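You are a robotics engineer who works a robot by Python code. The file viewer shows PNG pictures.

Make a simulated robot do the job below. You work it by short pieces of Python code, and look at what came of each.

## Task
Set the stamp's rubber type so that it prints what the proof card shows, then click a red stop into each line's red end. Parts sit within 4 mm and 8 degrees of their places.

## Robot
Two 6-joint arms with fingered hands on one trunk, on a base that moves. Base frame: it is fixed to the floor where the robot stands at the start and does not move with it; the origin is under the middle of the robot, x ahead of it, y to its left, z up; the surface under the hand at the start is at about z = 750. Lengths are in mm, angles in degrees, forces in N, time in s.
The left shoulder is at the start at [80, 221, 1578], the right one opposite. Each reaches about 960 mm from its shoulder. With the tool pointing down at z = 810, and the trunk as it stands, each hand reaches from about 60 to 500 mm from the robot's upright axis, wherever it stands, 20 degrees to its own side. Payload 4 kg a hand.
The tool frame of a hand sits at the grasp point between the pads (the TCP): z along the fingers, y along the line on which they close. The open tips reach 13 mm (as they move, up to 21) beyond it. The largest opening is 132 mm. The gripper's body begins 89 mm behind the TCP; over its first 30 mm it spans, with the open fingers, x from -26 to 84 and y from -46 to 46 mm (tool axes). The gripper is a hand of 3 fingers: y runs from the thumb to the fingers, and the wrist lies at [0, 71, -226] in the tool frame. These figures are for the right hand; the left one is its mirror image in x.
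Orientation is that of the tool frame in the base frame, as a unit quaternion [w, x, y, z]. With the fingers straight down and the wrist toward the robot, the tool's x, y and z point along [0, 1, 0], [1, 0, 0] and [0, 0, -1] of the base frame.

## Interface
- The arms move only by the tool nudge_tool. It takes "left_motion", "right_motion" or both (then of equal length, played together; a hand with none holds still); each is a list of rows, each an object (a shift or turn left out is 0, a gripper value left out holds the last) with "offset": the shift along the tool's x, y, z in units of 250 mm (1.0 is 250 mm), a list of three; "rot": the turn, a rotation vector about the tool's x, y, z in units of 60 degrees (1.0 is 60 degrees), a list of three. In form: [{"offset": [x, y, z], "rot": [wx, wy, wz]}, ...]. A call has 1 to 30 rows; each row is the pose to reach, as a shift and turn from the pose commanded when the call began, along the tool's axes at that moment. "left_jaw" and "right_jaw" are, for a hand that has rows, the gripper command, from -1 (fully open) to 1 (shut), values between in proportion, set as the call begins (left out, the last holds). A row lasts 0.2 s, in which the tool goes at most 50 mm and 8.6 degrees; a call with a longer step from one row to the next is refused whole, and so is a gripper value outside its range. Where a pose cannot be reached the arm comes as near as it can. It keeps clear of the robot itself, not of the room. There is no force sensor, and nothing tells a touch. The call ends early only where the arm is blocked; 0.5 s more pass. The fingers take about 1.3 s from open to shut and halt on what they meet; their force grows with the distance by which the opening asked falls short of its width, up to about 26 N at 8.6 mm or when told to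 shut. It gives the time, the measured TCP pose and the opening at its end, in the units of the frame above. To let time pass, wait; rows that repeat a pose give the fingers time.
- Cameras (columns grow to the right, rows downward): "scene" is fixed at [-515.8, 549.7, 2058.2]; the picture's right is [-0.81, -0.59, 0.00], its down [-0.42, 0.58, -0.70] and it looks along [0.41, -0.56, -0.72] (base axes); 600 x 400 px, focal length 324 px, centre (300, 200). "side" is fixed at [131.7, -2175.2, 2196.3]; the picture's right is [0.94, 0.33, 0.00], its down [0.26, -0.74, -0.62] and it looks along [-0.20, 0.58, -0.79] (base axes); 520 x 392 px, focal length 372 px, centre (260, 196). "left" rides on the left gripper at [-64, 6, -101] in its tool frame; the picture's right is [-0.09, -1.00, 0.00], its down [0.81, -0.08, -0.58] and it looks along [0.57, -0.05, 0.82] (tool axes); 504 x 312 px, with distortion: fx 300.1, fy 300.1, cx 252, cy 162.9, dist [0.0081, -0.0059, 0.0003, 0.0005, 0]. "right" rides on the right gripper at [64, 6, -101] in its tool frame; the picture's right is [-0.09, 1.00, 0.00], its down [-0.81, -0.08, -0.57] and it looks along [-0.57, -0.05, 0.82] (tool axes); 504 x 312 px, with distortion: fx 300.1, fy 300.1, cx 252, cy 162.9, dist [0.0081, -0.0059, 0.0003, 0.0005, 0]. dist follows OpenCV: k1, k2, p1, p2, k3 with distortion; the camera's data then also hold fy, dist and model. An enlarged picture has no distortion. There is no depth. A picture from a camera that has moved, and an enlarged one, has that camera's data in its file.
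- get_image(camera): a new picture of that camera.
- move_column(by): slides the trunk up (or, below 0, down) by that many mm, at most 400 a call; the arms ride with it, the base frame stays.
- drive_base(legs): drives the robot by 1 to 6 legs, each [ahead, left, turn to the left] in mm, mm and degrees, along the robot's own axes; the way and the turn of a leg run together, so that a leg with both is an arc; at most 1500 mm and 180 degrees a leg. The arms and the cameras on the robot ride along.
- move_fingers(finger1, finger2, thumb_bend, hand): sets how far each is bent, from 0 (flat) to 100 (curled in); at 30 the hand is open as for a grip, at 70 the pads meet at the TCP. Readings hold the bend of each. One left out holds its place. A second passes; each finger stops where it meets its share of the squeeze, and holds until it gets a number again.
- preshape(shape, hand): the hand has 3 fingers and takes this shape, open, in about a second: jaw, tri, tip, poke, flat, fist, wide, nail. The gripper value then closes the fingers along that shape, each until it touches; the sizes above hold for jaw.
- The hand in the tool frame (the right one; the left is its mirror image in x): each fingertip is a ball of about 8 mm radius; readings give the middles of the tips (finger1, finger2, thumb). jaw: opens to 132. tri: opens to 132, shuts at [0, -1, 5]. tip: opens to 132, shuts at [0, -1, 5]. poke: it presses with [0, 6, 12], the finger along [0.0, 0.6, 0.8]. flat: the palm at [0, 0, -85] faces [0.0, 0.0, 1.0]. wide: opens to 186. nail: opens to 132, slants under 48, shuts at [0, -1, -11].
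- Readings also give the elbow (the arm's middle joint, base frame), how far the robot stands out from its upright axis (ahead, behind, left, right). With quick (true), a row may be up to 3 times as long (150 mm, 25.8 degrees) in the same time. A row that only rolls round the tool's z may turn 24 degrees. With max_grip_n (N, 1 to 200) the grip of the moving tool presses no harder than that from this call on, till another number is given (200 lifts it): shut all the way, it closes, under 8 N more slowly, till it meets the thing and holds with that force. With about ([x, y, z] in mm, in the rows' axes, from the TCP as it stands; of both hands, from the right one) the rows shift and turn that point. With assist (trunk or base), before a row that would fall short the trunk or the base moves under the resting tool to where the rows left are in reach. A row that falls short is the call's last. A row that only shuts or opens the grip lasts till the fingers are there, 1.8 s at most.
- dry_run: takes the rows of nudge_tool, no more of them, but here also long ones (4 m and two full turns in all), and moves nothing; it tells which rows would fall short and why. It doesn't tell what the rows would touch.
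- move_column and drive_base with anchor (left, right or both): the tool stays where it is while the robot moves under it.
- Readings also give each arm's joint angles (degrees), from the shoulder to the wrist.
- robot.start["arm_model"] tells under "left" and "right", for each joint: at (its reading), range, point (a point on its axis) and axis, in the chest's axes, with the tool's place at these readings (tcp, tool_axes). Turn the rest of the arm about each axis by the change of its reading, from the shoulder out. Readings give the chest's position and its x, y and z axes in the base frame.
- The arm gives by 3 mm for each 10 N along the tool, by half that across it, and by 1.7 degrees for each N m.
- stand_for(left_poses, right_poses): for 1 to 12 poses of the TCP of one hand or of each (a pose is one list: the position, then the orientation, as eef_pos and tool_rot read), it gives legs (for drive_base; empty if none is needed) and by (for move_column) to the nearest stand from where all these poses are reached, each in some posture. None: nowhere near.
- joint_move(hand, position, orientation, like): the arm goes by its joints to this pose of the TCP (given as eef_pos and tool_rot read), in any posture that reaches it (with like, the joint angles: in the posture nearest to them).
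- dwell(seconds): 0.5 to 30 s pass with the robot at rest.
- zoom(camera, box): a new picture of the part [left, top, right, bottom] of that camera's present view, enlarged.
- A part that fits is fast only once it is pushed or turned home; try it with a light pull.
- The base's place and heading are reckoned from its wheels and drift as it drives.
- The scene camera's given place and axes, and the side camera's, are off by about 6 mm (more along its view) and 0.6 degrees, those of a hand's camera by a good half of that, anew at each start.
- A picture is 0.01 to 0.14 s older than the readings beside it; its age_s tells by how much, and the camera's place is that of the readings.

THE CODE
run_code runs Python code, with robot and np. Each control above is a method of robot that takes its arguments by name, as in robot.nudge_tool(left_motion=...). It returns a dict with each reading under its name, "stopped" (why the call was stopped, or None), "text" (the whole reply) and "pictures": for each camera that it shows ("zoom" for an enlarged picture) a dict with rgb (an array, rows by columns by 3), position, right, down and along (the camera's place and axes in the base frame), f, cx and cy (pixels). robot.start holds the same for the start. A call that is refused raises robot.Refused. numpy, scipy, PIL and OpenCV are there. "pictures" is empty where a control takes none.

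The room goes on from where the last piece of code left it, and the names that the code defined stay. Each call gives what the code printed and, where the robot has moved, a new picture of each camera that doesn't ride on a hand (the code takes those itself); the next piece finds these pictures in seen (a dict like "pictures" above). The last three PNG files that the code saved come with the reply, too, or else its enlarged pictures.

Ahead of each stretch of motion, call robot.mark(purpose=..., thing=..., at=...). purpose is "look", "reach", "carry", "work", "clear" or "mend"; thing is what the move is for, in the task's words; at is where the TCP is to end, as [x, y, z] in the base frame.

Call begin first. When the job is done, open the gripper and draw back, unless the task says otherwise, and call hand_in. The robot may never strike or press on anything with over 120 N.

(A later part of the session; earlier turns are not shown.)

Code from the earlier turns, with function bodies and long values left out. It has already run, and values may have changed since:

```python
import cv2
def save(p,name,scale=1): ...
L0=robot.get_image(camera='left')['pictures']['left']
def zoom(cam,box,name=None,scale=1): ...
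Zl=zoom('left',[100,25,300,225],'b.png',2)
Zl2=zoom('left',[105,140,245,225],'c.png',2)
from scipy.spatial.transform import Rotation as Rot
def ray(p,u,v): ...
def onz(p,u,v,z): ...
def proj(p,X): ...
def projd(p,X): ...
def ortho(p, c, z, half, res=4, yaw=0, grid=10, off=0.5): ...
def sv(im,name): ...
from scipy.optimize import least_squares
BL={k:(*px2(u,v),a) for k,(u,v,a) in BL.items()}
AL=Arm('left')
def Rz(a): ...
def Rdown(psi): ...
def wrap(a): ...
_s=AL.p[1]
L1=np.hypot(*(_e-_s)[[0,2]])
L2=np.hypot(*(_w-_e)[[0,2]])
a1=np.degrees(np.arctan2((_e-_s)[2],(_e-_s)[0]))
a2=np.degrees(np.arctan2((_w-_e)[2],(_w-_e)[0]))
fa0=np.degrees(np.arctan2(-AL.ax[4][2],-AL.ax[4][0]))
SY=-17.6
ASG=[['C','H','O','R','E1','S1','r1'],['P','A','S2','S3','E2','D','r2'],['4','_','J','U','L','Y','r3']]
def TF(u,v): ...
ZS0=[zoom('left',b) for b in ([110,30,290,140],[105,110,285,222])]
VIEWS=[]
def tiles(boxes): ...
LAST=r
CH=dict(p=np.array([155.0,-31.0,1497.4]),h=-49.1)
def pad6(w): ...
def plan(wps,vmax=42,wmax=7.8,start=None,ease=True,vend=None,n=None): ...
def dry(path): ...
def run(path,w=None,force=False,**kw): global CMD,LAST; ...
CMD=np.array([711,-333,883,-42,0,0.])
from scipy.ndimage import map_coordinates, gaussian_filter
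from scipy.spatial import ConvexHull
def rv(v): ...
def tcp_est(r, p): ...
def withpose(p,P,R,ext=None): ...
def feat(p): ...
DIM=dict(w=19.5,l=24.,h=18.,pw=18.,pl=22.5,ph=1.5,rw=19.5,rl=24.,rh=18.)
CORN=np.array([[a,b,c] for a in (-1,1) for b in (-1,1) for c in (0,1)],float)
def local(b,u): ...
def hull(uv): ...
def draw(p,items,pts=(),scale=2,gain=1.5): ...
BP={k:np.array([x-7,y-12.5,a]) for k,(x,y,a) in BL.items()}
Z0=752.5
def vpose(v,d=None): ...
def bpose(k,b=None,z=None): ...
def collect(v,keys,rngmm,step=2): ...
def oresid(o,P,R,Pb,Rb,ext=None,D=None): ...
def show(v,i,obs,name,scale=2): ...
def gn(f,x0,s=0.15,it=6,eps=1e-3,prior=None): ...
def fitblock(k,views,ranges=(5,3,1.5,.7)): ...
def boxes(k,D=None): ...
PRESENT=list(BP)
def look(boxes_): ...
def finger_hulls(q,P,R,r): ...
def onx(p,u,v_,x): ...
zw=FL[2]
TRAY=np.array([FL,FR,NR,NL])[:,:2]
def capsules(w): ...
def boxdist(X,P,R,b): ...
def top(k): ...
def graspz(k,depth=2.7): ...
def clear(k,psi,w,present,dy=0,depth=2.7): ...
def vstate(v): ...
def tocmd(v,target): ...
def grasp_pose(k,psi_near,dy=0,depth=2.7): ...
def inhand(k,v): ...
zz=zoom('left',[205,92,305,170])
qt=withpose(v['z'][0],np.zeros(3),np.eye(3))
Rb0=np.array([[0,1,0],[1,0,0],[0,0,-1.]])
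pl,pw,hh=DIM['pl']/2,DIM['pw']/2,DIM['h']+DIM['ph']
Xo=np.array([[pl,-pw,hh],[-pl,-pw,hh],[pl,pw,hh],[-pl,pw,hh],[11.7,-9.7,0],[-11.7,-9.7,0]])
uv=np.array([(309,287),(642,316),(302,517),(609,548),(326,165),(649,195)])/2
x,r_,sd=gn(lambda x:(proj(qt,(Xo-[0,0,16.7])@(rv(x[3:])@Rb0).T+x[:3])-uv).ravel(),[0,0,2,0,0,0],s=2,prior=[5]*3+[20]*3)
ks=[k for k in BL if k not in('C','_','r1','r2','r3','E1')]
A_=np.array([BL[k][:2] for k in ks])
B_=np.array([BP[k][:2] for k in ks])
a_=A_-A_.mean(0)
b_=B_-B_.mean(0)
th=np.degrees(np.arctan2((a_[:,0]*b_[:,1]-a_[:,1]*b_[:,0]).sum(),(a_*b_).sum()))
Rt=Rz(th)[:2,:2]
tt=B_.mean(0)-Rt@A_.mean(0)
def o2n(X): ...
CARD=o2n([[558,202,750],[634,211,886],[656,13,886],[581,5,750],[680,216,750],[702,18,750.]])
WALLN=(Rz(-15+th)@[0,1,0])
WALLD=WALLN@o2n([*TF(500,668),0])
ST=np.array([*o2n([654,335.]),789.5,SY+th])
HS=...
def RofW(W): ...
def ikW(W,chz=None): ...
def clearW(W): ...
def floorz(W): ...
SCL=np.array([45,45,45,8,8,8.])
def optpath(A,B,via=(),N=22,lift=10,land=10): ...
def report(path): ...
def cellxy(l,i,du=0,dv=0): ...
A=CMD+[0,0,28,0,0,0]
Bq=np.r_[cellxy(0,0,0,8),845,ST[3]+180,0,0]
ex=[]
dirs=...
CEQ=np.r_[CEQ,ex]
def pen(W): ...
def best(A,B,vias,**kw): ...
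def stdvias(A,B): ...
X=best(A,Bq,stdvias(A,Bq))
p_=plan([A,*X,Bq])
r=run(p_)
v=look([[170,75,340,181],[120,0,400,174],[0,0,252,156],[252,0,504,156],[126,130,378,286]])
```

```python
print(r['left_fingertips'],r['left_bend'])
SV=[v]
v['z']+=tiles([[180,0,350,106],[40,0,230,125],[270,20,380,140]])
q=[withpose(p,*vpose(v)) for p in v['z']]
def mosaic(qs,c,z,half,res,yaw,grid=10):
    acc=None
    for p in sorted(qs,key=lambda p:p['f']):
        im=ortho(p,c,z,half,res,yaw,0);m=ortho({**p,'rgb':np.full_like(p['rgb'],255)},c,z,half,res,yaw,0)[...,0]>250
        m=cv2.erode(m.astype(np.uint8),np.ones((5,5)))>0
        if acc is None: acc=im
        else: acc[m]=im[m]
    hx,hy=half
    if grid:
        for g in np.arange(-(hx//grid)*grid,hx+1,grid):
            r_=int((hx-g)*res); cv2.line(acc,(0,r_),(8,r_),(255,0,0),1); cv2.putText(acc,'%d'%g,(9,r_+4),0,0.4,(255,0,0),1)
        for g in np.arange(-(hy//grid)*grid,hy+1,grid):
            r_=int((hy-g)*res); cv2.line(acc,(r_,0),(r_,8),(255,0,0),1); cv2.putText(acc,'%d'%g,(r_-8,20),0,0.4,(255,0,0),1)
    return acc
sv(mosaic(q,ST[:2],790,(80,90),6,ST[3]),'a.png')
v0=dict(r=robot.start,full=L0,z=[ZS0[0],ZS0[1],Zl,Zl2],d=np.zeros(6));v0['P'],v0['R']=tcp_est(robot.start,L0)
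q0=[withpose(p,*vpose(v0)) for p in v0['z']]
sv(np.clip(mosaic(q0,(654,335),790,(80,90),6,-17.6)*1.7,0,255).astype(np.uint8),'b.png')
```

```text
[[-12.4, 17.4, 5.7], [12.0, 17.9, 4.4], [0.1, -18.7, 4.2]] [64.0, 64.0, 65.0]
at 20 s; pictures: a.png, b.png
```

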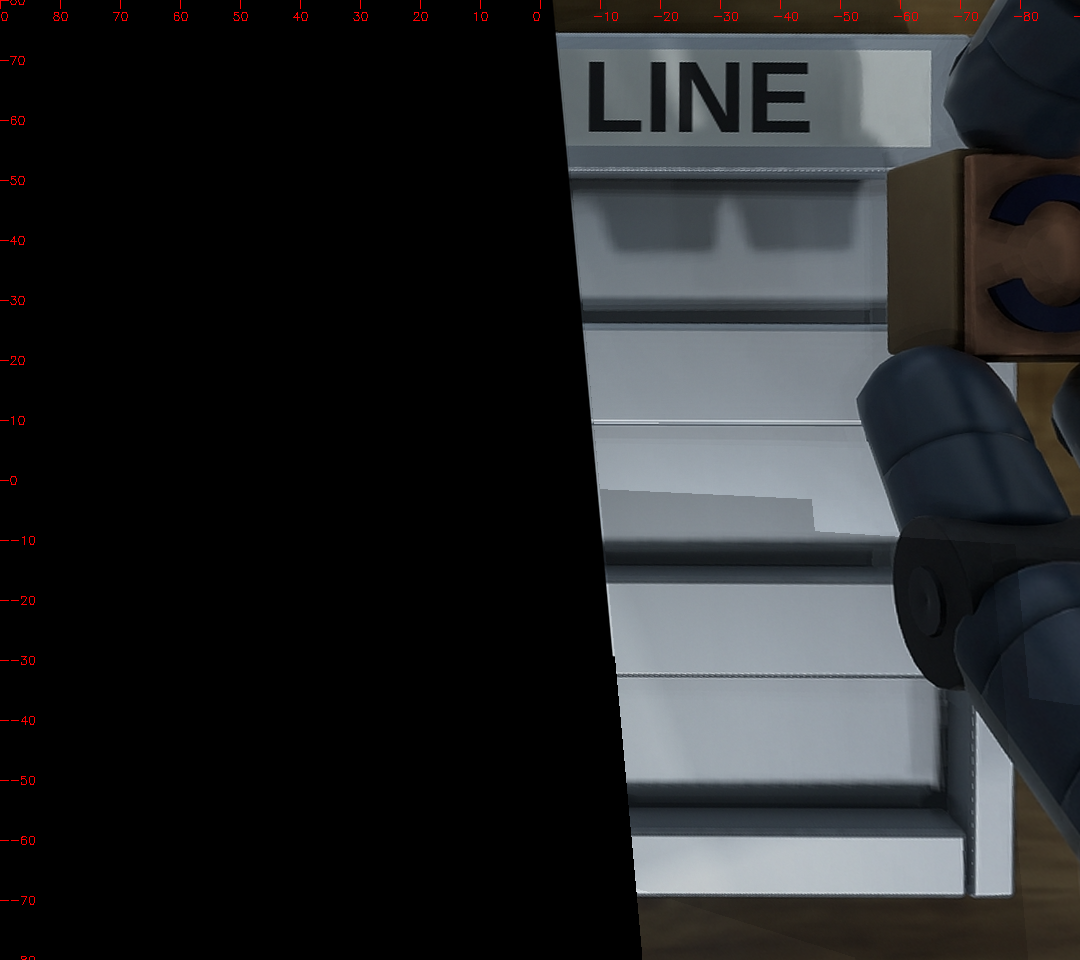

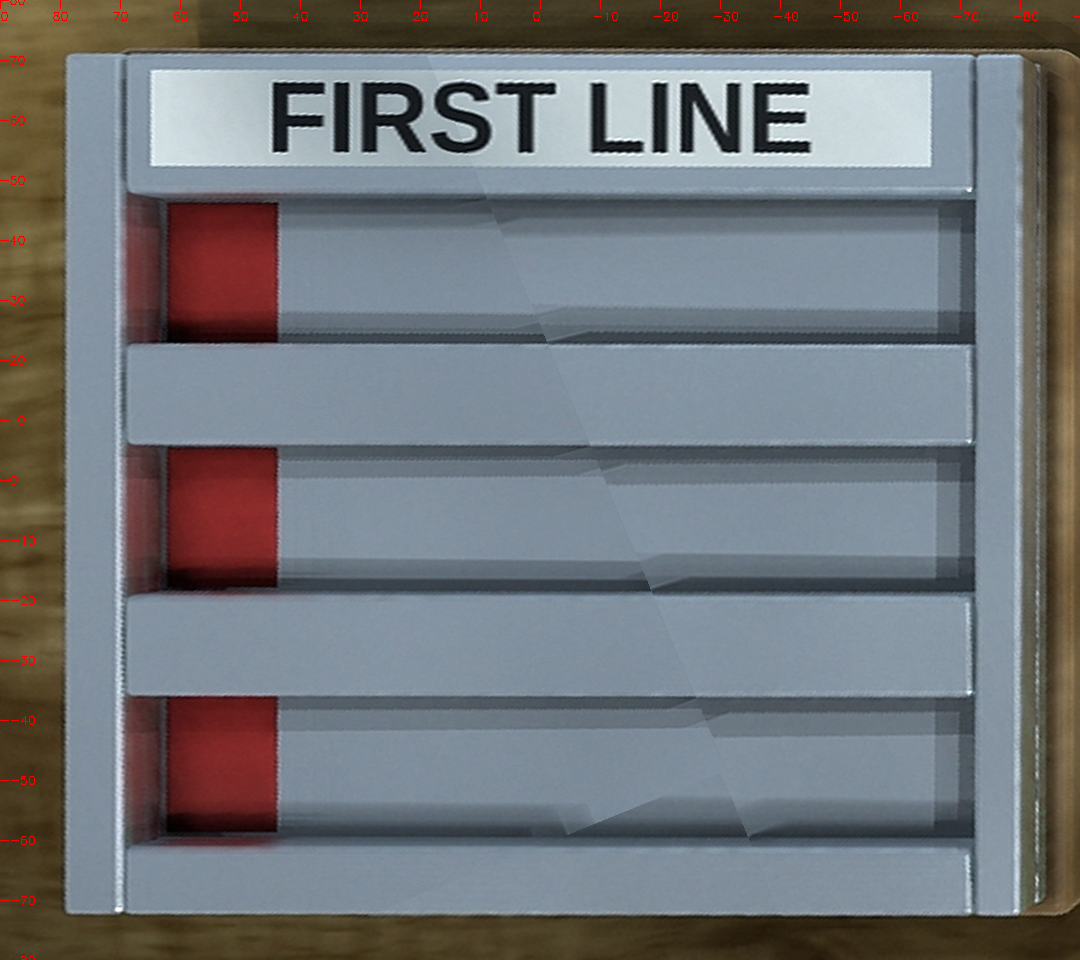

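```python
ST[:2]+=Rz(ST[3])[:2,:2]@[3.15,0];ST[2]=790.1
UC=[35.15,-6.6,-48.35];HW=12.35;DEPTH=7.6
def s2w(X,st=None):
    st=ST if st is None else st;return np.array(X,float)@Rz(st[3]).T+st[:3]
def w2s(X,st=None):
    st=ST if st is None else st;return (np.array(X,float)-st[:3])@Rz(st[3])
VC=[-62.0+20.15*i for i in range(6)]+[59.3]
def cellxy(l,i,du=0,dv=0): return s2w([UC[l]+du,VC[i]+dv,0])[:2]
# edges: name, axis(0: u const, 1: v const), value, range, z, sign of the brightness step along +axis (0 = any)
SE=[('out+',0,71.1,(-78,77),-.2,0),('out-',0,-72.3,(-78,77),-.2,0),('lab+',0,68.25,(-63,63),0,-1),('lab-',0,52.25,(-63,63),0,1),
    ('labR',1,-65.2,(53.5,67),0,1),('labL',1,64.9,(53.5,67),0,-1),('outR',1,-79.6,(-70,69),-.2,0),('outL',1,79.0,(-70,69),-.2,0)]
for l in range(3):
    SE+=[('c%d+'%l,0,UC[l]+HW,(-69,66),-.3,0),('c%d-'%l,0,UC[l]-HW,(-69,66),-.3,0),('red%d'%l,1,50.7,(UC[l]-9,UC[l]+9),-DEPTH,0)]
PLACED={}
def occluders(q,v,held):
    P,R=vpose(v);Hs=finger_hulls(q,P,R,v['r'])
    sph=np.array([[np.cos(a)*np.cos(b),np.sin(a)*np.cos(b),np.sin(b)] for a in np.arange(0,6.28,.52) for b in (-1.1,0,1.1)])
    for t in v['r']['left_fingertips']:
        t=np.array(t);sg=np.sign(t[1])
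        Hs.append(hull(projd(q,np.r_[t+[0,sg*15,-19]+sph*12.5,t+[0,sg*23,-50]+sph*15]@R.T+P)))
    if held: Hs.append(hull(projd(q,(local((10.5,13,-3,20),CORN))@R.T+P)))
    for k,b in PLACED.items(): Hs.append(hull(projd(q,s2w(local((12,10,-DEPTH,top(k)-DEPTH+(0 if k[0] in 'r_' else 3)),CORN)+[b[0],b[1],0]))))
    return Hs
def stamp_obs(v,st,rngmm,held=True):
    P,R=vpose(v);obs=[]
    for p in v['z']:
        q=withpose(feat(p),P,R);Hs=occluders(q,v,held);Hh,Ww=p['lum'].shape
        for nm,ax,val,(a,b),z,sg in SE:
            for t0 in np.arange(a,b-3.9,4.):
                t=t0+np.linspace(0,4,7);s_=np.arange(-rngmm-.6,rngmm+.61,.05)
                X=np.zeros((len(s_),7,3));X[...,ax]=val+s_[:,None];X[...,1-ax]=t;X[...,2]=z
                uv=projd(q,s2w(X[[0,-1]][:,[0,-1]].reshape(-1,3),st))
                if uv.min()<2 or uv[:,0].max()>Ww-2 or uv[:,1].max()>Hh-2: continue
                if any(cv2.pointPolygonTest(h,(float(x[0]),float(x[1])),True)>-2 for h in Hs for x in uv): continue
                uv=projd(q,s2w(X,st))-.5
                col=np.stack([map_coordinates(p['im'][...,c],[uv[...,1],uv[...,0]],order=1).mean(1) for c in range(3)],1)
                sig=np.log(col.mean(1)+8) if nm[:3] not in('red','out') else (col[:,0]-col[:,2])/(col.sum(1)+12)*4
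                g_=np.gradient(gaussian_filter(sig,3));g_=np.abs(g_) if sg==0 else g_*sg
                i=12+int(np.argmax(g_[12:-12]))
                if g_[i]<0.004 or i<=12 or i>=len(g_)-13: continue
                Xe=X[i,3];obs.append((nm,ax,val,z,*ray(q,*projd(q,s2w(Xe,st))),Xe[1-ax]))
    return obs
def stamp_res(obs,st):
    o=w2s([x[4] for x in obs],st);d=np.array([x[5] for x in obs])@Rz(st[3]);z=np.array([x[3] for x in obs]);X=o+d*((z-o[:,2])/d[:,2])[:,None]
    return X[np.arange(len(obs)),[x[1] for x in obs]]-[x[2] for x in obs]
def fitstamp(v,held=True,ranges=(2.,.9),verbose=True):
    st=ST.copy()
    for g_ in ranges:
        obs=stamp_obs(v,st,g_,held);st0=st.copy()
        w=np.array([1. if o[0][0]!='c' else .6 for o in obs])
        st,r_,sd=gn(lambda x:stamp_res(obs,x)*w,ST,s=.25,prior=[.6,.6,.12,.04])
    r_=stamp_res(obs,st)
    if verbose:
        print('stamp shift',np.r_[(st[:3]-ST[:3])@Rz(ST[3]),st[3]-ST[3]],' '.join('%s %.2f(%d)'%(n,np.median([x for x,o in zip(r_,obs) if o[0]==n]),sum(o[0]==n for o in obs)) for n in dict.fromkeys(o[0] for o in obs)))
    v['st']=st;return st
fitstamp(v)
# the block in the hand: pad outline, body's lower edge and upright edges
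def block_lines(k):
    b=boxes(k);l_,w_,_,h_=b[0];Ls=[]
    # (from, to, kind) in the block frame: x along tool y, y along tool x, z up from the bottom
    Ls+=[((-l_,-w_,0.15),(l_,-w_,0.15),'sil'),((-l_,-w_,1),(-l_,-w_,h_),'sil'),((l_,-w_,1),(l_,-w_,h_),'sil')]
    if len(b)>1:
        a,c,_,t=b[1];Ls+=[((-a,c,t),(a,c,t),'pad'),((-a,-c,t),(-a,c,t),'pad'),((a,-c,t),(a,c,t),'pad'),((-a,-c,h_),(a,-c,h_),'pad')]
    else: Ls+=[((-l_,w_,h_),(l_,w_,h_),'sil'),((-l_,-w_,h_),(-l_,w_,h_),'sil'),((l_,-w_,h_),(l_,w_,h_),'sil'),((-l_,-w_,h_),(l_,-w_,h_),'lum')]
    return Ls
def hpose(k,x):
    Rh=rv(x[3:])@Rb0;return np.array(x[:3])-Rh@[0,0,top(k)],Rh
def fithand(k,p,x0=(0,0,1.8,0,0,0),ranges=(2.5,1.2,.6),name=None):
    q=withpose(feat(p),np.zeros(3),np.eye(3));x=np.array(x0,float);Hh,Ww=p['lum'].shape;ppm=p['f']/118
    for g_ in ranges:
        Ph,Rh=hpose(k,x);XS=[];UV=[];NN=[];ctr=projd(q,Ph+Rh@[0,0,top(k)*.7])
        for a,b,kind in block_lines(k):
            a=np.array(a);b=np.array(b);Ln=np.linalg.norm(b-a);e=projd(q,np.array([a,b])@Rh.T+Ph);d=(e[1]-e[0])/np.linalg.norm(e[1]-e[0]);n=np.array([-d[1],d[0]])
            cc=ctr if kind!='pad' else projd(q,Ph+Rh@[0,0,top(k)+2])
            if n@(e[0]-cc)<0:n=-n
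            for t in np.arange(1.5,Ln-1.4,1.):
                X=a+(b-a)*t/Ln;u=projd(q,Rh@X+Ph);s_=np.arange(-g_*ppm-5,g_*ppm+5.01,.5)
                Q=u+s_[:,None,None]*n+np.array([-1.5,0,1.5])[None,:,None]*d-.5
                if Q.min()<1 or Q[...,0].max()>Ww-2 or Q[...,1].max()>Hh-2: continue
                sm=lambda A:map_coordinates(A,[Q[...,1],Q[...,0]],order=1).mean(1)
                if kind=='sil': sig=np.clip(sm(p['c2']),0.0,.5 if k[0]=='r' else .16);thr=.004
                elif kind=='pad': sig=np.clip(sm(p['c1']),.03,.2)*1.0+np.log(sm(p['lum'])+5)*.06*(1 if a[2]==top(k) else .0);thr=.0016
                else: sig=-np.log(sm(p['lum'])+5)*.1;thr=.001
                gr=-np.gradient(gaussian_filter(sig,2))
                if kind=='lum': gr=np.abs(gr)
                i=10+int(np.argmax(gr[10:-10]))
                if gr[i]<thr or i<=10 or i>=len(gr)-11: continue
                XS.append(X);UV.append(u+s_[i]*n);NN.append(n)
        XS,UV,NN=map(np.array,(XS,UV,NN))
        def f(x):
            Ph,Rh=hpose(k,x);return ((projd(q,XS@Rh.T+Ph)-UV)*NN).sum(1)/ppm
        xp=np.array(x0,float);x,r_,sd=gn(lambda y:f(y),xp,s=max(.12,g_/5),it=10,prior=[.7,1,.35,2,1,1.5])
    Ph,Rh=hpose(k,x);print('in hand',x,'sd',sd,'n',len(r_),int((np.abs(r_)<.25).sum()),'bottom',Ph)
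    if name:
        im=draw(q,[(k,Ph,Rh)],UV);sv(im,name)
    return x
xh=fithand('C',v['z'][0],name='a.png')
```

```text
stamp shift [ 0.18  0.33  0.56 -0.06] out+ 0.15(65) lab+ 0.00(56) lab- -0.08(52) labR -0.01(12) c0+ -0.68(45) c0- -0.01(44) c1+ 0.35(37) c2+ 0.43(22) out- -0.43(24) c2- -0.44(24)
in hand [-0.93  0.17  1.82  1.06  0.74 -0.28] sd [0.09 0.03 0.16 0.36 0.16 0.26] n 103 91 bottom [-0.71 -0.14 18.55]
at 20 s; pictures: a.png
```

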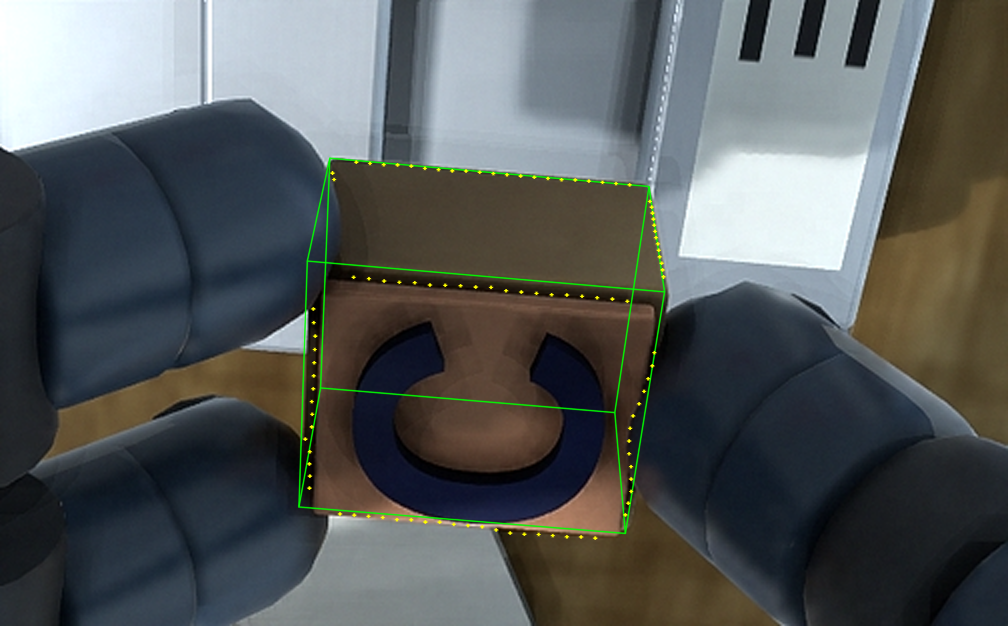

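```python
ST[:]=v['st']
def place_pose(k,xh,l,i,h,dv=0,du=0,st=None,psi_near=None):
    st=ST if st is None else st;pn=CMD[3] if psi_near is None else psi_near
    psi=pn+(st[3]+xh[5]-pn+90)%180-90;Ph,Rh=hpose(k,xh)
    return np.r_[s2w([UC[l]+du,VC[i]+dv,h],st)-Rdown(psi)@Ph,psi]
def held_in_stamp(k,xh,v):
    P,R=vpose(v);Ph,Rh=hpose(k,xh);Rw=R@Rh
    return np.r_[w2s(R@Ph+P,v['st']),(np.degrees(np.arctan2(Rw[1,0],Rw[0,0]))-v['st'][3]+90)%180-90]
def stampview(k,xh0,name='a.png',held=True):
    v=look([[170,75,340,181],[150,0,360,130],[0,0,230,143],[274,0,504,143]])
    fitstamp(v,held);xh=fithand(k,v['z'][0],xh0,(1.5,.8,.5));v['xh']=xh
    zz=zoom('left',[155,45,355,169]);q=withpose(zz,*vpose(v));P,R=vpose(v);Ph,Rh=hpose(k,xh)
    im=draw(q,[(k,R@Ph+P,R@Rh)],gain=1.25)
    for l in range(3):
        uv=projd(q,s2w([[UC[l]+a*HW,b,0] for a,b in ((1,-72.5),(1,0),(-1,0),(-1,-72.5))]+[[UC[l]+a*HW,b,0] for a,b in ((1,69.3),(-1,69.3))],v['st']))*2-.5
        for i,j in ((0,4),(3,5),(0,3),(4,5)):
            for t in np.arange(0,1,.04 if abs(i-j)>1 and (i,j)!=(0,3) else .25):
                a=uv[i]+(uv[j]-uv[i])*t;b=a+(uv[j]-uv[i])/np.linalg.norm(uv[j]-uv[i])*14
                if np.abs(a).max()<3000: cv2.line(im,tuple((a*16).astype(int)),tuple((b*16).astype(int)),(255,0,255),1,cv2.LINE_AA,4)
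    if name: sv(im,name)
    SV.append(v);return v
H_=tocmd(v,place_pose('C',xh,0,0,3,dv=2,st=v['st']));print(H_)
p_=plan([H_],vmax=14);r=run(p_)
v=stampview('C',xh);xh=v['xh'];print('block in stamp',held_in_stamp('C',xh,v),'aim',UC[0],VC[0])
```

```text
[679.08 250.07 812.32 160.74   0.     0.  ]
t=21.8 cmd [679.08 250.07 812.32 160.74   0.     0.  ] err [ 0.02  1.33 -0.62  0.13 -0.03 -0.16] w 20.2 chest z 1497.3 
stamp shift [ 0.2  -0.   -0.13 -0.02] out+ -0.00(27) lab+ -0.01(18) lab- -0.06(20) c0+ -0.62(21) c0- 0.23(14) c1+ 0.72(15) out- -0.05(4) c1- -0.09(4) c2+ 0.66(10) c2- -0.05(9)
in hand [-1.24  0.43  1.    1.22  0.85 -0.23] sd [0.09 0.03 0.16 0.35 0.16 0.26] n 95 87 bottom [-0.99  0.07 17.73]
block in stamp [ 35.54 -58.81   3.72   0.2 ] aim 35.15 -62.0
at 22 s; pictures: scene, side, a.png
```

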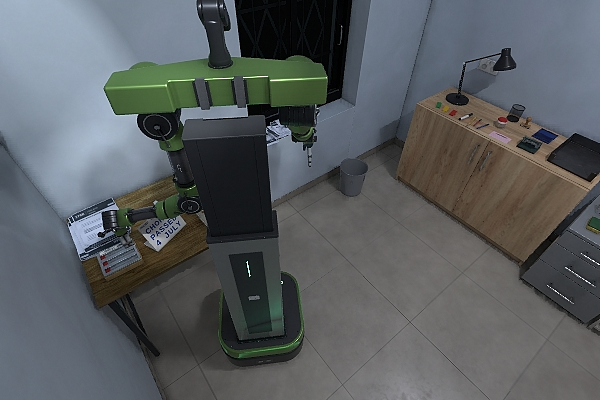

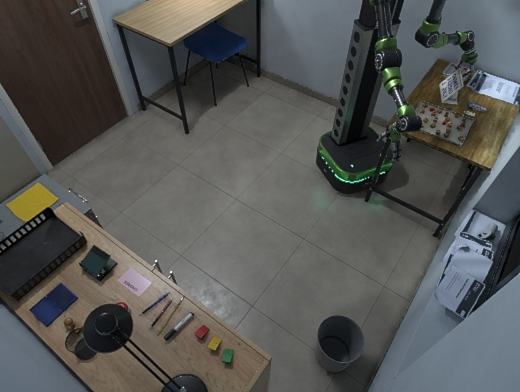

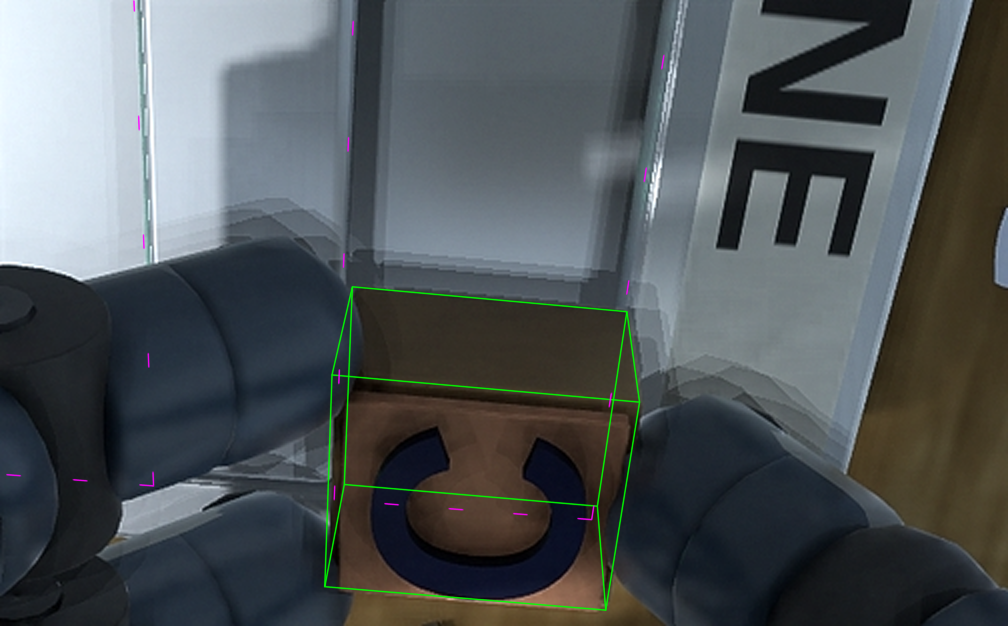

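```python
def insert_path(k,xh,v,l,i,h=-3.7,dv_in=1.6,dv=0,du=0):
    T=lambda h_,dv_:tocmd(v,place_pose(k,xh,l,i,h_,dv=dv_,du=du,st=v['st']))
    return np.array([T(1.8,dv_in),T(0.2,dv_in),T(-1.6,dv_in*.8+dv*.2),T(h+.6,dv_in*.3+dv*.7),T(h,dv)])
r=run(insert_path('C',xh,v,0,0))
v=stampview('C',xh);xh=v['xh'];print('block in stamp',held_in_stamp('C',xh,v),'aim',UC[0],VC[0]);print(r['left_fingertips'])
```

```text
t=23.0 cmd [677.7  247.24 804.9  160.55   0.     0.  ] err [ 0.2   1.36  0.6  -0.09  0.04 -0.25] w 20.3 chest z 1497.3 
stamp shift [-0.46  0.   -0.19 -0.01] out+ -0.05(21) lab- -0.06(23) c0+ -0.66(20) c0- 0.37(15) lab+ -0.00(6) c1+ 0.81(7) c2+ 0.54(6)
in hand [-1.59  0.5   0.66  1.12  0.14 -0.01] sd [0.09 0.03 0.15 0.35 0.17 0.26] n 94 82 bottom [-1.54  0.17 17.39]
block in stamp [ 35.32 -60.7   -2.92  -0.49] aim 35.15 -62.0
[[-11.8, 19.0, 4.9], [12.0, 17.9, 4.4], [0.1, -18.7, 4.2]]
at 23 s; pictures: scene, side, a.png
```

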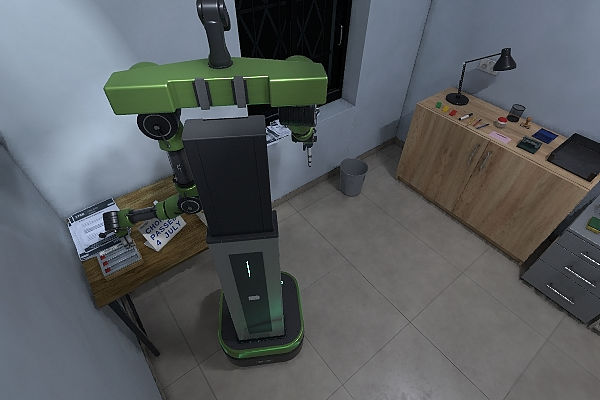

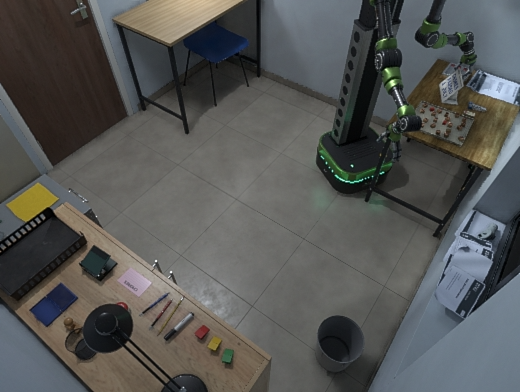

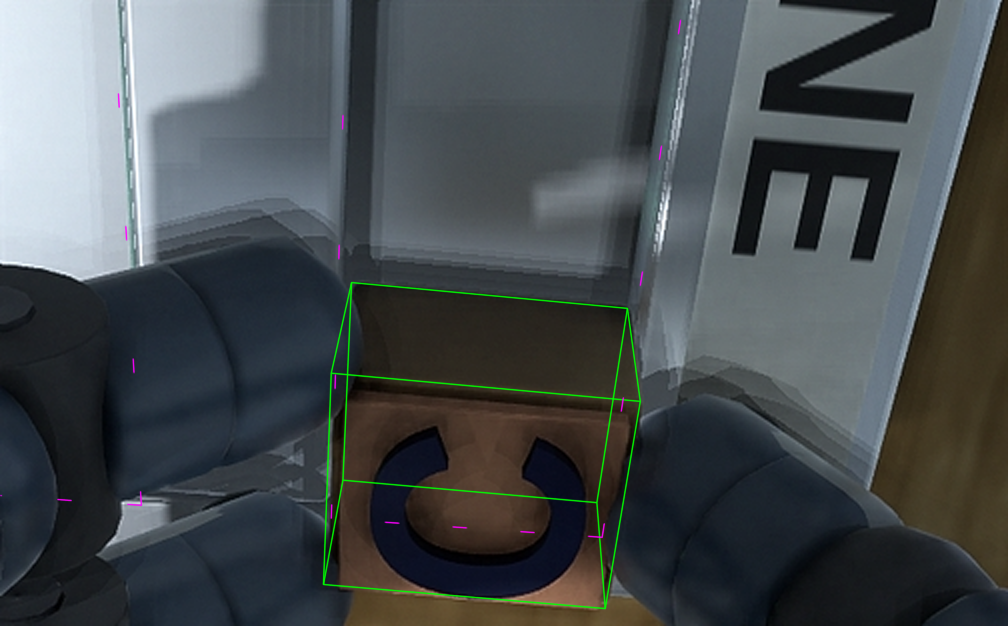

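```python
robot.mark(purpose='clear',thing='letter C in the first line',at=list(CMD[:3]))
r=run(CMD[None],w=30,force=True);print(r['left_fingertips'])
def seated(k,v,l,i,name='a.png'):
    P,R=vpose(v);Pb=s2w([UC[l],VC[i],-DEPTH+top(k)],v['st']);x0=np.r_[R.T@(Pb-P),0,0,(vstate(v)[3]-v['st'][3]+90)%180-90]
    x=fithand(k,v['z'][0],x0,(2.5,1.2,.6),name);b=held_in_stamp(k,x,v);print('seated',k,b,'aim',UC[l],VC[i],-DEPTH);return b
v=look([[160,65,350,183],[150,0,360,130],[0,0,230,143],[274,0,504,143]]);fitstamp(v);SV.append(v)
b=seated('C',v,0,0)
```

```text
t=24.1 cmd [677.7  247.24 804.9  160.55   0.     0.  ] err [ 0.5   0.26  0.3  -0.09 -0.03 -0.16] w 29.1 chest z 1497.3 
[[-11.8, 22.1, 4.8], [12.0, 22.2, 5.3], [0.4, -22.9, 4.3]]
stamp shift [ 0.24 -0.   -0.16 -0.01] out+ -0.01(24) lab+ -0.01(15) lab- -0.06(22) c0+ 0.54(21) c0- 0.30(19) c1+ 0.15(15) c1- -0.10(7) c2+ 0.60(9) c2- -0.13(6)
in hand [-3.09  0.24  4.73 -0.54  0.18  1.47] sd [0.09 0.04 0.16 0.46 0.21 0.31] n 91 85 bottom [-3.04  0.4  21.47]
seated C [ 35.25 -60.49  -7.22  -1.95] aim 35.15 -62.0 -7.6
at 24 s; pictures: scene, side, a.png
```

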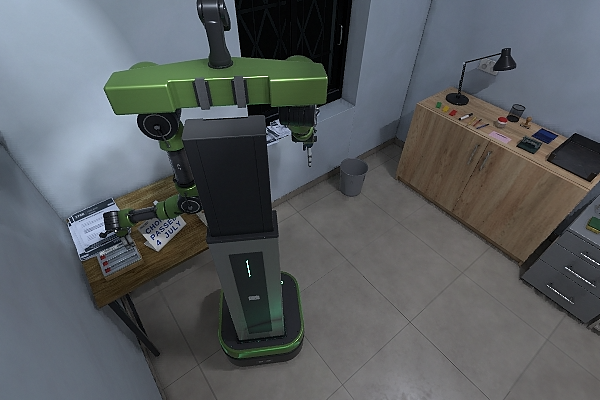

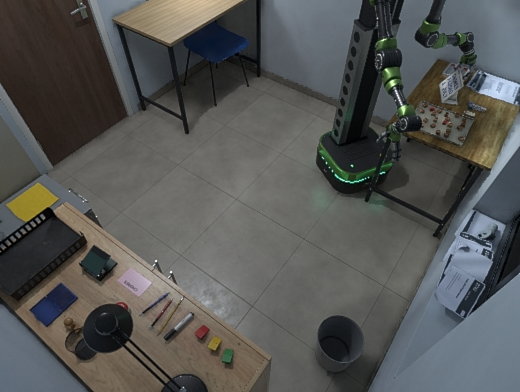

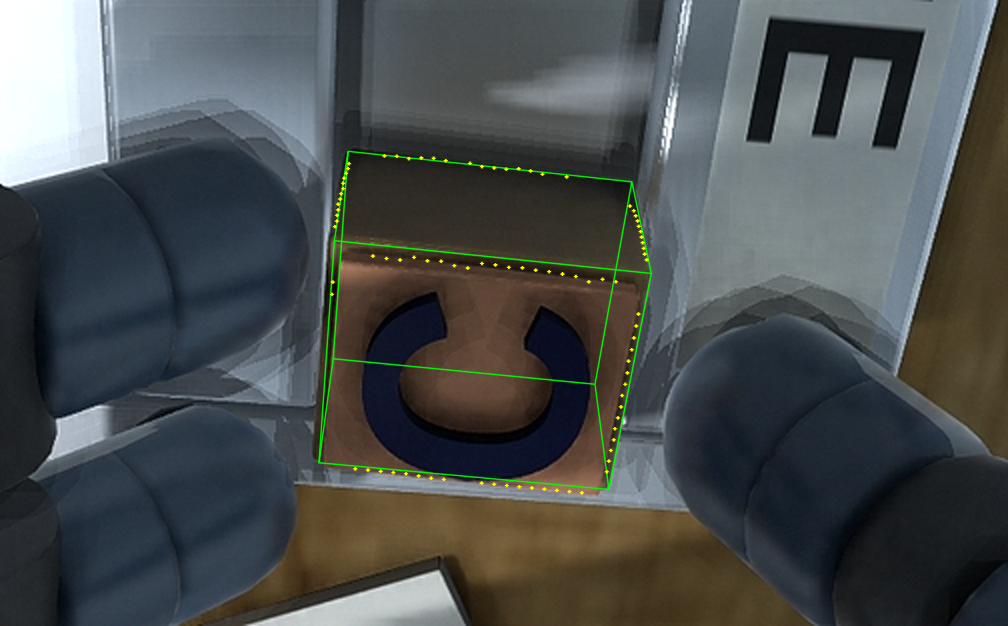

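```python
PLACED['C']=b
SE+=[('tE',1,-35.6,(55.7,65.7),0,1),('tN',1,-23.6,(55.7,65.7),0,1),('tL',1,-8.4,(55.7,65.7),0,1),('tF',1,44.5,(55.7,65.7),0,1),('tR',1,29.5,(55.7,65.7),0,1)]
for vv in SV: fitstamp(vv)
print(held_in_stamp('C',fithand('C',v['z'][0],[-3,0.2,4.7,0,0,1.5]),v))
def opts(k,l,i,chz=None):
    for f in (0,180):
        a=wrap(BP[k][2]+f);q=ikW(np.array([[*BP[k][:2],graspz(k)+dz,a,0,0] for dz in (0,28)]),chz)
        print(k,'pick %4.0f'%a,'q1 %.0f q6 %.0f/%.0f q7 %.0f slack %.0f'%(q[0,0],q[0,4],q[1,4],q[0,5],q[0,6]),end='   ')
        ps=ST[3]+f;q=ikW(np.array([[*cellxy(l,i),z,ps,0,0] for z in (804,830)]),chz);print('place %4.0f'%ps,'q1 %.0f q6 %.0f/%.0f q7 %.0f'%(q[0,0],q[0,4],q[1,4],q[0,5]),'card %.0f'%clearW(np.array([[*cellxy(l,i),804,ps,0,0]]))[0][0])
for l in range(3):
    for i,k in enumerate(ASG[l]):
        if k!='C': opts(k,l,i)
opts('H',0,1,1420)
```

```text
stamp shift [-0.03  0.19  0.34 -0.05] out+ 0.09(65) lab+ -0.01(56) lab- -0.06(52) labR 0.03(12) c0+ -0.66(35) c1+ 0.43(37) c0- 0.04(34) c1- -0.07(14) c2+ 0.62(22) tE -0.04(8) tN 0.11(8) tL -0.16(6) out- -0.13(24) c2- -0.18(24)
stamp shift [ 0.2   0.72 -0.12 -0.02] out+ -0.01(29) lab+ -0.01(17) lab- -0.06(20) c0+ -0.62(17) c0- 0.23(14) c1+ 0.72(14) tE -0.05(4) tN 0.10(4) out- -0.05(4) c1- -0.08(4) c2+ 0.66(9) c2- -0.05(9)
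stamp shift [-0.43  0.47 -0.24 -0.01] out+ -0.05(21) lab- -0.07(21) c0+ -0.63(17) c0- 0.30(15) lab+ -0.01(7) c1+ 0.78(12) tE -0.04(4) tN 0.07(4) c2+ 0.74(7)
stamp shift [ 0.23  0.87 -0.17 -0.01] out+ -0.00(26) lab+ -0.00(16) lab- -0.05(22) c0+ 0.59(16) c0- 0.29(15) c1+ 0.14(15) tE -0.05(4) tN 0.10(4) c1- -0.09(8) c2+ 0.59(9) c2- -0.11(6)
in hand [-3.18  0.25  4.56 -1.11  0.13  1.93] sd [0.09 0.04 0.16 0.46 0.21 0.3 ] n 91 85 bottom [-3.15  0.57 21.29]
[ 35.08 -61.25  -7.03  -2.42]
H pick  -58 q1 -3 q6 -95/-97 q7 -5 slack -38   place  -19 q1 75 q6 -107/-111 q7 -47 card 14
H pick  122 q1 -1 q6 -33/-39 q7 166 slack 62   place  161 q1 93 q6 -66/-69 q7 106 card 42
O pick   38 q1 -4 q6 -78/-82 q7 82 slack 109   place  -19 q1 77 q6 -106/-110 q7 -48 card 23
O pick -142 q1 -25 q6 -92/-97 q7 -63 slack 91   place  161 q1 94 q6 -66/-70 q7 104 card 55
R pick  153 q1 -29 q6 -54/-58 q7 -112 slack 158   place  -19 q1 79 q6 -104/-108 q7 -49 card 37
R pick  -27 q1 -12 q6 -109/-114 q7 35 slack 101   place  161 q1 95 q6 -67/-71 q7 103 card 71
E1 pick  -83 q1 8 q6 -105/-110 q7 -42 slack 89   place  -19 q1 81 q6 -102/-106 q7 -50 card 55
E1 pick   97 q1 26 q6 -60/-64 q7 104 slack 141   place  161 q1 97 q6 -67/-71 q7 102 card 89
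S1 pick   -3 q1 -3 q6 -93/-100 q7 43 slack 18   place  -19 q1 82 q6 -100/-105 q7 -50 card 73
S1 pick  177 q1 -18 q6 -61/-65 q7 -99 slack 72   place  161 q1 98 q6 -68/-71 q7 100 card 106
r1 pick   73 q1 8 q6 -64/-68 q7 99 slack 128   place  -19 q1 83 q6 -97/-102 q7 -50 card 91
r1 pick -107 q1 -11 q6 -102/-107 q7 -47 slack 82   place  161 q1 99 q6 -67/-71 q7 99 card 124
P pick   80 q1 2 q6 -56/-59 q7 110 slack 155   place  -19 q1 78 q6 -107/-111 q7 -50 card 2
P pick -100 q1 -16 q6 -108/-113 q7 -36 slack 99   place  161 q1 98 q6 -69/-72 q7 101 card 28
A pick  -94 q1 -28 q6 -112/-117 q7 -18 slack 67   place  -19 q1 80 q6 -106/-110 q7 -51 card 8
A pick   86 q1 -20 q6 -41/-46 q7 141 slack 144   place  161 q1 99 q6 -70/-73 q7 100 card 41
S2 pick   76 q1 22 q6 -71/-74 q7 91 slack 150   place  -19 q1 81 q6 -105/-109 q7 -53 card 21
S2 pick -104 q1 -2 q6 -101/-105 q7 -52 slack 117   place  161 q1 100 q6 -70/-74 q7 99 card 57
S3 pick    7 q1 -2 q6 -98/-102 q7 55 slack 161   place  -19 q1 83 q6 -103/-107 q7 -54 card 38
S3 pick -173 q1 -35 q6 -78/-81 q7 -79 slack 179   place  161 q1 101 q6 -71/-74 q7 98 card 75
E2 pick -118 q1 -40 q6 -109/-114 q7 -30 slack 77   place  -19 q1 85 q6 -102/-106 q7 -54 card 57
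E2 pick   62 q1 -26 q6 -50/-54 q7 120 slack 144   place  161 q1 102 q6 -71/-75 q7 97 card 93
D pick  -61 q1 2 q6 -115/-120 q7 -15 slack 125   place  -19 q1 86 q6 -100/-104 q7 -55 card 75
D pick  119 q1 13 q6 -38/-42 q7 140 slack 187   place  161 q1 103 q6 -71/-75 q7 96 card 112
r2 pick   16 q1 13 q6 -101/-105 q7 51 slack 158   place  -19 q1 88 q6 -98/-102 q7 -55 card 94
r2 pick -164 q1 -19 q6 -73/-77 q7 -84 slack 182   place  161 q1 104 q6 -71/-75 q7 95 card 131
4 pick   41 q1 16 q6 -86/-90 q7 67 slack 190   place  -19 q1 83 q6 -105/-109 q7 -54 card 34
4 pick -139 q1 -26 q6 -93/-96 q7 -60 slack 185   place  161 q1 105 q6 -73/-77 q7 95 card 44
_ pick   -1 q1 2 q6 -98/-103 q7 43 slack 36   place  -19 q1 85 q6 -104/-108 q7 -56 card 34
_ pick  179 q1 -14 q6 -61/-65 q7 -101 slack 90   place  161 q1 106 q6 -74/-78 q7 95 card 55
J pick  146 q1 2 q6 -37/-42 q7 -159 slack 156   place  -19 q1 86 q6 -103/-107 q7 -57 card 42
J pick  -34 q1 6 q6 -114/-119 q7 9 slack 78   place  161 q1 107 q6 -75/-78 q7 94 card 74
U pick  168 q1 5 q6 -44/-49 q7 -132 slack 109   place  -19 q1 88 q6 -102/-105 q7 -58 card 55
U pick  -12 q1 14 q6 -104/-111 q7 22 slack 27   place  161 q1 108 q6 -75/-79 q7 93 card 92
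L pick  177 q1 -23 q6 -66/-70 q7 -95 slack 86   place  -19 q1 89 q6 -100/-104 q7 -59 card 74
L pick   -3 q1 -7 q6 -96/-101 q7 49 slack 42   place  161 q1 109 q6 -75/-79 q7 93 card 111
Y pick  122 q1 7 q6 -38/-43 q7 154 slack 108   place  -19 q1 91 q6 -99/-103 q7 -60 card 92
Y pick  -58 q1 3 q6 -104/-112 q7 -11 slack 18   place  161 q1 109 q6 -76/-79 q7 92 card 129
r3 pick    2 q1 -15 q6 -94/-98 q7 63 slack 134   place  -19 q1 92 q6 -97/-101 q7 -60 card 111
r3 pick -178 q1 -42 q6 -81/-85 q7 -78 slack 147   place  161 q1 110 q6 -75/-79 q7 91 card 148
H pick  -58 q1 -3 q6 -110/-118 q7 -6 slack 10   place  -19 q1 75 q6 -119/-123 q7 -54 card 14
H pick  122 q1 -1 q6 -48/-53 q7 169 slack 118   place  161 q1 93 q6 -76/-80 q7 114 card 42
at 24 s; pictures: none, as the robot has not moved
```

```python
ST[:]=np.mean([vv['st'] for vv in SV],0);PLACED['C']=np.array([35.1,-61.2,-7.4,-2.])
def grasp_pose(k,psi_near,dy=0,depth=2.7,dx=0):
    a=BP[k][2];psi=psi_near+(a-psi_near+90)%180-90
    return np.r_[np.r_[BP[k][:2],graspz(k,depth)]+Rdown(psi)@[dx,-0.1+dy,0],psi]
def tray_view(k,name='a.png',extra=()):
    v=look([[150,30,360,160],[0,0,252,156],[252,0,504,156],*extra]);VIEWS.append(v)
    b0=BP[k].copy();n,sd,ob=fitblock(k,[v],(3,1.5,.6));print(k,'edges',n,'moved',BP[k]-b0,'at',BP[k])
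    q=withpose(v['full'],*vpose(v));im=draw(q,[(kk,*bpose(kk)) for kk in PRESENT],gain=1.3)
    uv=projd(q,np.c_[np.r_[[TRAY[i]+(TRAY[(i+1)%4]-TRAY[i])*t for i in range(4) for t in np.arange(0,1,.02)]],np.full(200,zw)])*2
    for x in uv:
        if np.abs(x).max()<2000: cv2.circle(im,tuple(x.astype(int)),1,(255,0,255),-1)
    sv(im,name);return v
def goto_block(k,psi,w=31,hz=804,what=None,go=True,**kw):
    G=pad6(grasp_pose(k,psi,**kw));Hh=G.copy();Hh[2]=hz
    A=CMD.copy();A[2]=max(A[2]+10,828)
    X=best(A,Hh+[0,0,8,0,0,0],stdvias(A,Hh));p_=plan([A,*X,Hh+[0,0,8,0,0,0],Hh]);print(report(p_))
    if not go: return p_
    assert clearW(p_[2:])[0].min()>12
    robot.mark(purpose='reach',thing=what or 'letter %s in the tray'%k[0],at=[float(x) for x in G[:3]])
    return run(p_,w=w)
r=goto_block('H',122,w=None,depth=-.8)
v=tray_view('H',extra=[[230,30,400,136]]);sv(draw(v['z'][0],[]),'b.png')
```

```text
costs [np.float64(2.2), np.float64(3.0)]
n=19 q1 -1..91 q5 38 q6 -76.3..-39 q7 168 slack 82 step 7 card 26 wall 154 zmax 909 tilt 1
t=28.4 cmd [ 684.49 -338.32  804.    121.65    0.      0.  ] err [-1.69 -1.18 -0.7   0.03  0.17 -0.19] w 30.6 chest z 1497.2 
H edges 99 moved [ 1.4  -0.32 -0.49] at [ 685.84 -338.55  -58.83]
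at 28 s; pictures: scene, side, a.png, b.png
```

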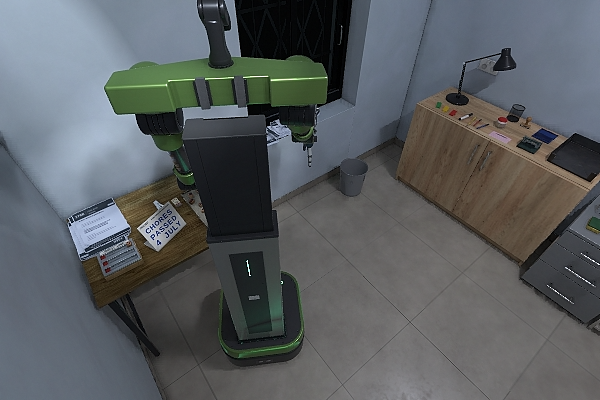

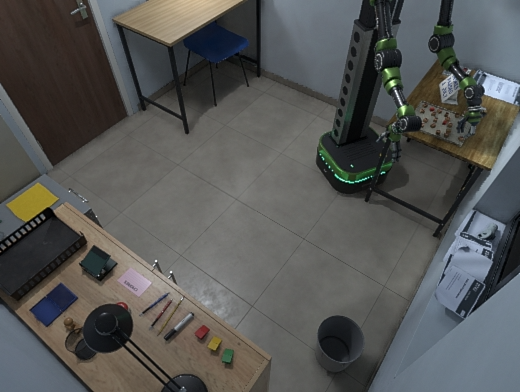

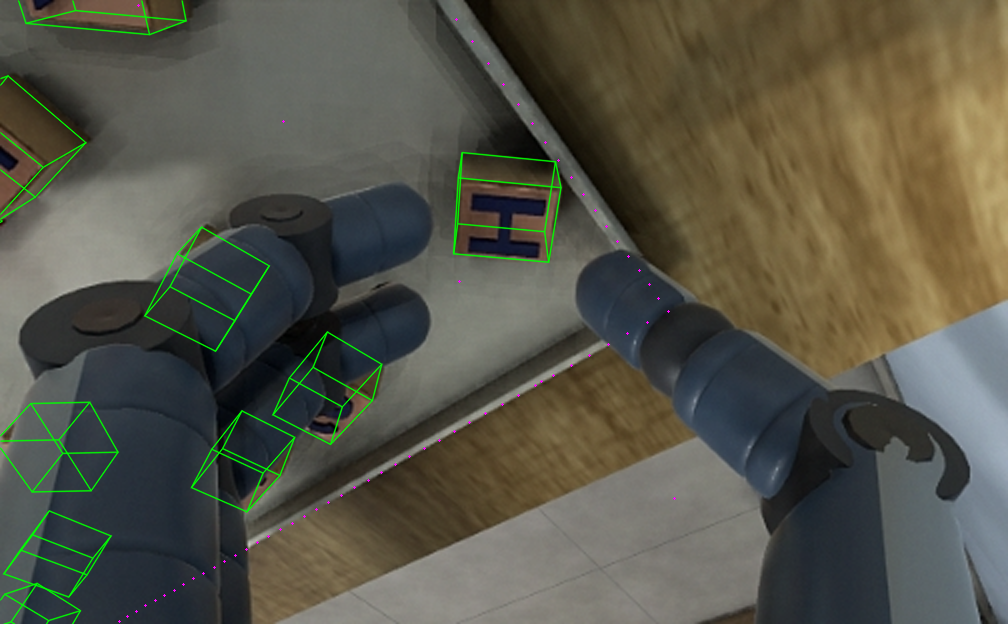

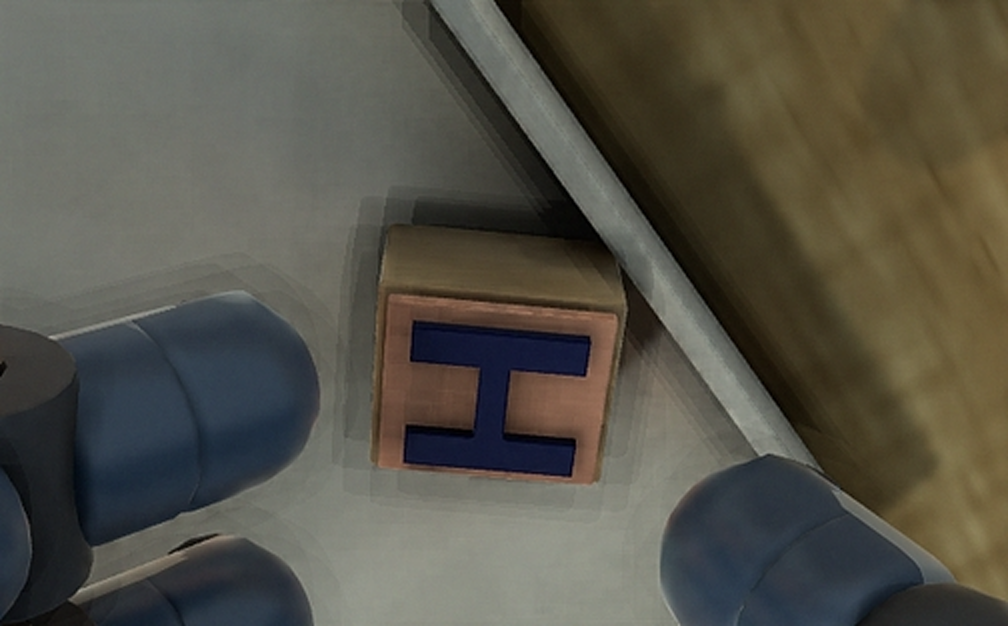

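```python
def locate(v,skip=()):
    ks=[k for k in v['present'] if k not in skip]
    for g_ in (2.5,1.,.6):
        ob=collect(v,ks,g_,step=2.5)
        if not ob: return
        bp=[bpose(o['k']) for o in ob]
        def f(d):
            P,R=vpose(v,d);return np.concatenate([oresid(o,P,R,*b) for o,b in zip(ob,bp)])*.5
        d,r_,sd=gn(f,np.zeros(6),s=max(.12,g_/5),it=8,prior=[.08,.08,.1,.8,.8,.6]);v['d']=d
    print('located',d,'sd',sd[3:],'n',len(r_),int((np.abs(r_)<.15).sum()),sorted({o['k'] for o in ob}))
BP['H']=np.array([684.44,-338.23,-58.35]);locate(v);print(fitblock('H',[v],(1.5,.6))[:2],BP['H'])
q=withpose(v['z'][0],*vpose(v));qf=withpose(v['full'],*vpose(v))
# wall top edges: the same lines seen from two views give the height
def plane_pts(q,px,z): return np.array([onz(q,a/2,b/2,z)[:2] for a,b in px])
q31=withpose(VIEWS[3]['z'][1],*vpose(VIEWS[3]));q1f=withpose(VIEWS[1]['z'][3],*vpose(VIEWS[1]))
nrm=Rz(-15.7)[:2,0]
for z in (764,766,768):
    print(z,'now in/out',plane_pts(q,[(432,0),(760,455)],z)@nrm,plane_pts(q,[(497,0),(820,466)],z)@nrm,'V3 in',plane_pts(q31,[(0,12),(915,88)],z)@nrm)
print('right wall',[(z,plane_pts(qf,[(248,547),(600,348)],z)@Rz(-105.9)[:2,0],plane_pts(withpose(VIEWS[4]['z'][5],*vpose(VIEWS[4])),[(870/1,626),(1008,200)],z)@Rz(-105.9)[:2,0]) for z in (764,766,768)])
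print('H centre',BP['H'][:2]@nrm)
```

```text
located [ 0.06  0.06 -0.03 -1.14  0.48  0.64] sd [0.08 0.08 0.18] n 101 98 ['7', 'H', 'Y']
(97, array([0.03, 0.02, 0.16])) [ 684.44 -338.19  -58.71]
764 now in/out [766.39 765.92] [771.1  770.47] V3 in [766.49 766.04]
766 now in/out [766.69 766.22] [771.33 770.71] V3 in [766.75 766.31]
768 now in/out [766.98 766.53] [771.56 770.95] V3 in [767.02 766.58]
right wall [(764, array([190.92, 191.  ]), array([191.54, 190.26])), (766, array([189.46, 189.54]), array([190.17, 188.91])), (768, array([188.  , 188.07]), array([188.81, 187.56]))]
H centre 750.4180877292517
at 28 s; pictures: none, as the robot has not moved
```

```python
q45=withpose(VIEWS[4]['z'][5],*vpose(VIEWS[4]));n2=Rz(-105.9)[:2,0]
print('floor line',plane_pts(q45,[(761,620),(961,3)],Z0)@n2,[(z,plane_pts(q45,[(838,624),(1006,135)],z)@n2) for z in (763,765,767,769)])
G=tocmd(v,grasp_pose('H',122,depth=-.6));print(G,'thumb centre z',graspz('H',-.6)-4.3)
```

```text
floor line [186.02 185.93] [(763, array([189.45, 189.09])), (765, array([188.12, 187.77])), (767, array([186.79, 186.44])), (769, array([185.46, 185.12]))]
[ 687.22 -337.86  780.56  121.29    0.      0.  ] thumb centre z 775.6129728129616
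at 28 s; pictures: none, as the robot has not moved
```

```python
zw=767.8
G=tocmd(v,grasp_pose('H',122,depth=-1.2));print(G)
p_=plan([np.r_[G[:2],CMD[2]-9,G[3:]],G],vmax=9);print(report(p_))
r=run(p_)
v=look([[170,75,340,181],[100,30,420,229]]);print(fitblock('H',[v],(2,1,.6))[:2],inhand('H',v))
r=run(CMD[None],w=0,max_grip_n=5,force=True);print(r['left_fingertips'])
v2=look([[170,75,340,181]]);x0=np.r_[inhand('H',v)[0],0,0,0]
xh=fithand('H',v2['z'][0],x0,name='b.png');show(v,0,collect(v,['H'],.6),'a.png')
```

```text
[ 687.22 -337.86  781.16  121.29    0.      0.  ]
n=5 q1 -1..-1 q5 10 q6 -38.2..-34 q7 167 slack 64 step 2 card 205 wall 676 zmax 801 tilt 0
t=29.8 cmd [ 687.22 -337.86  781.16  121.29    0.      0.  ] err [-1.42 -0.64 -0.66 -0.07 -0.08 -0.14] w 30.6 chest z 1497.2 
(43, array([0.05, 0.04, 0.25])) (array([ 0.43, -0.21,  5.77]), np.float64(-179.91260251222934))
t=30.7 cmd [ 687.22 -337.86  781.16  121.29    0.      0.  ] err [-1.32 -0.74 -0.36 -0.07  0.03 -0.11] w 18.7 chest z 1497.2 
[[-11.5, 16.0, 5.1], [11.3, 17.6, 4.2], [-0.4, -17.9, 3.8]]
in hand [ 1.41 -0.67  5.92 -0.91 -0.17 -6.78] sd [0.09 0.04 0.16 0.5  0.17 0.36] n 87 77 bottom [ 1.38 -0.4  22.66]
at 31 s; pictures: scene, side, b.png, a.png
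```

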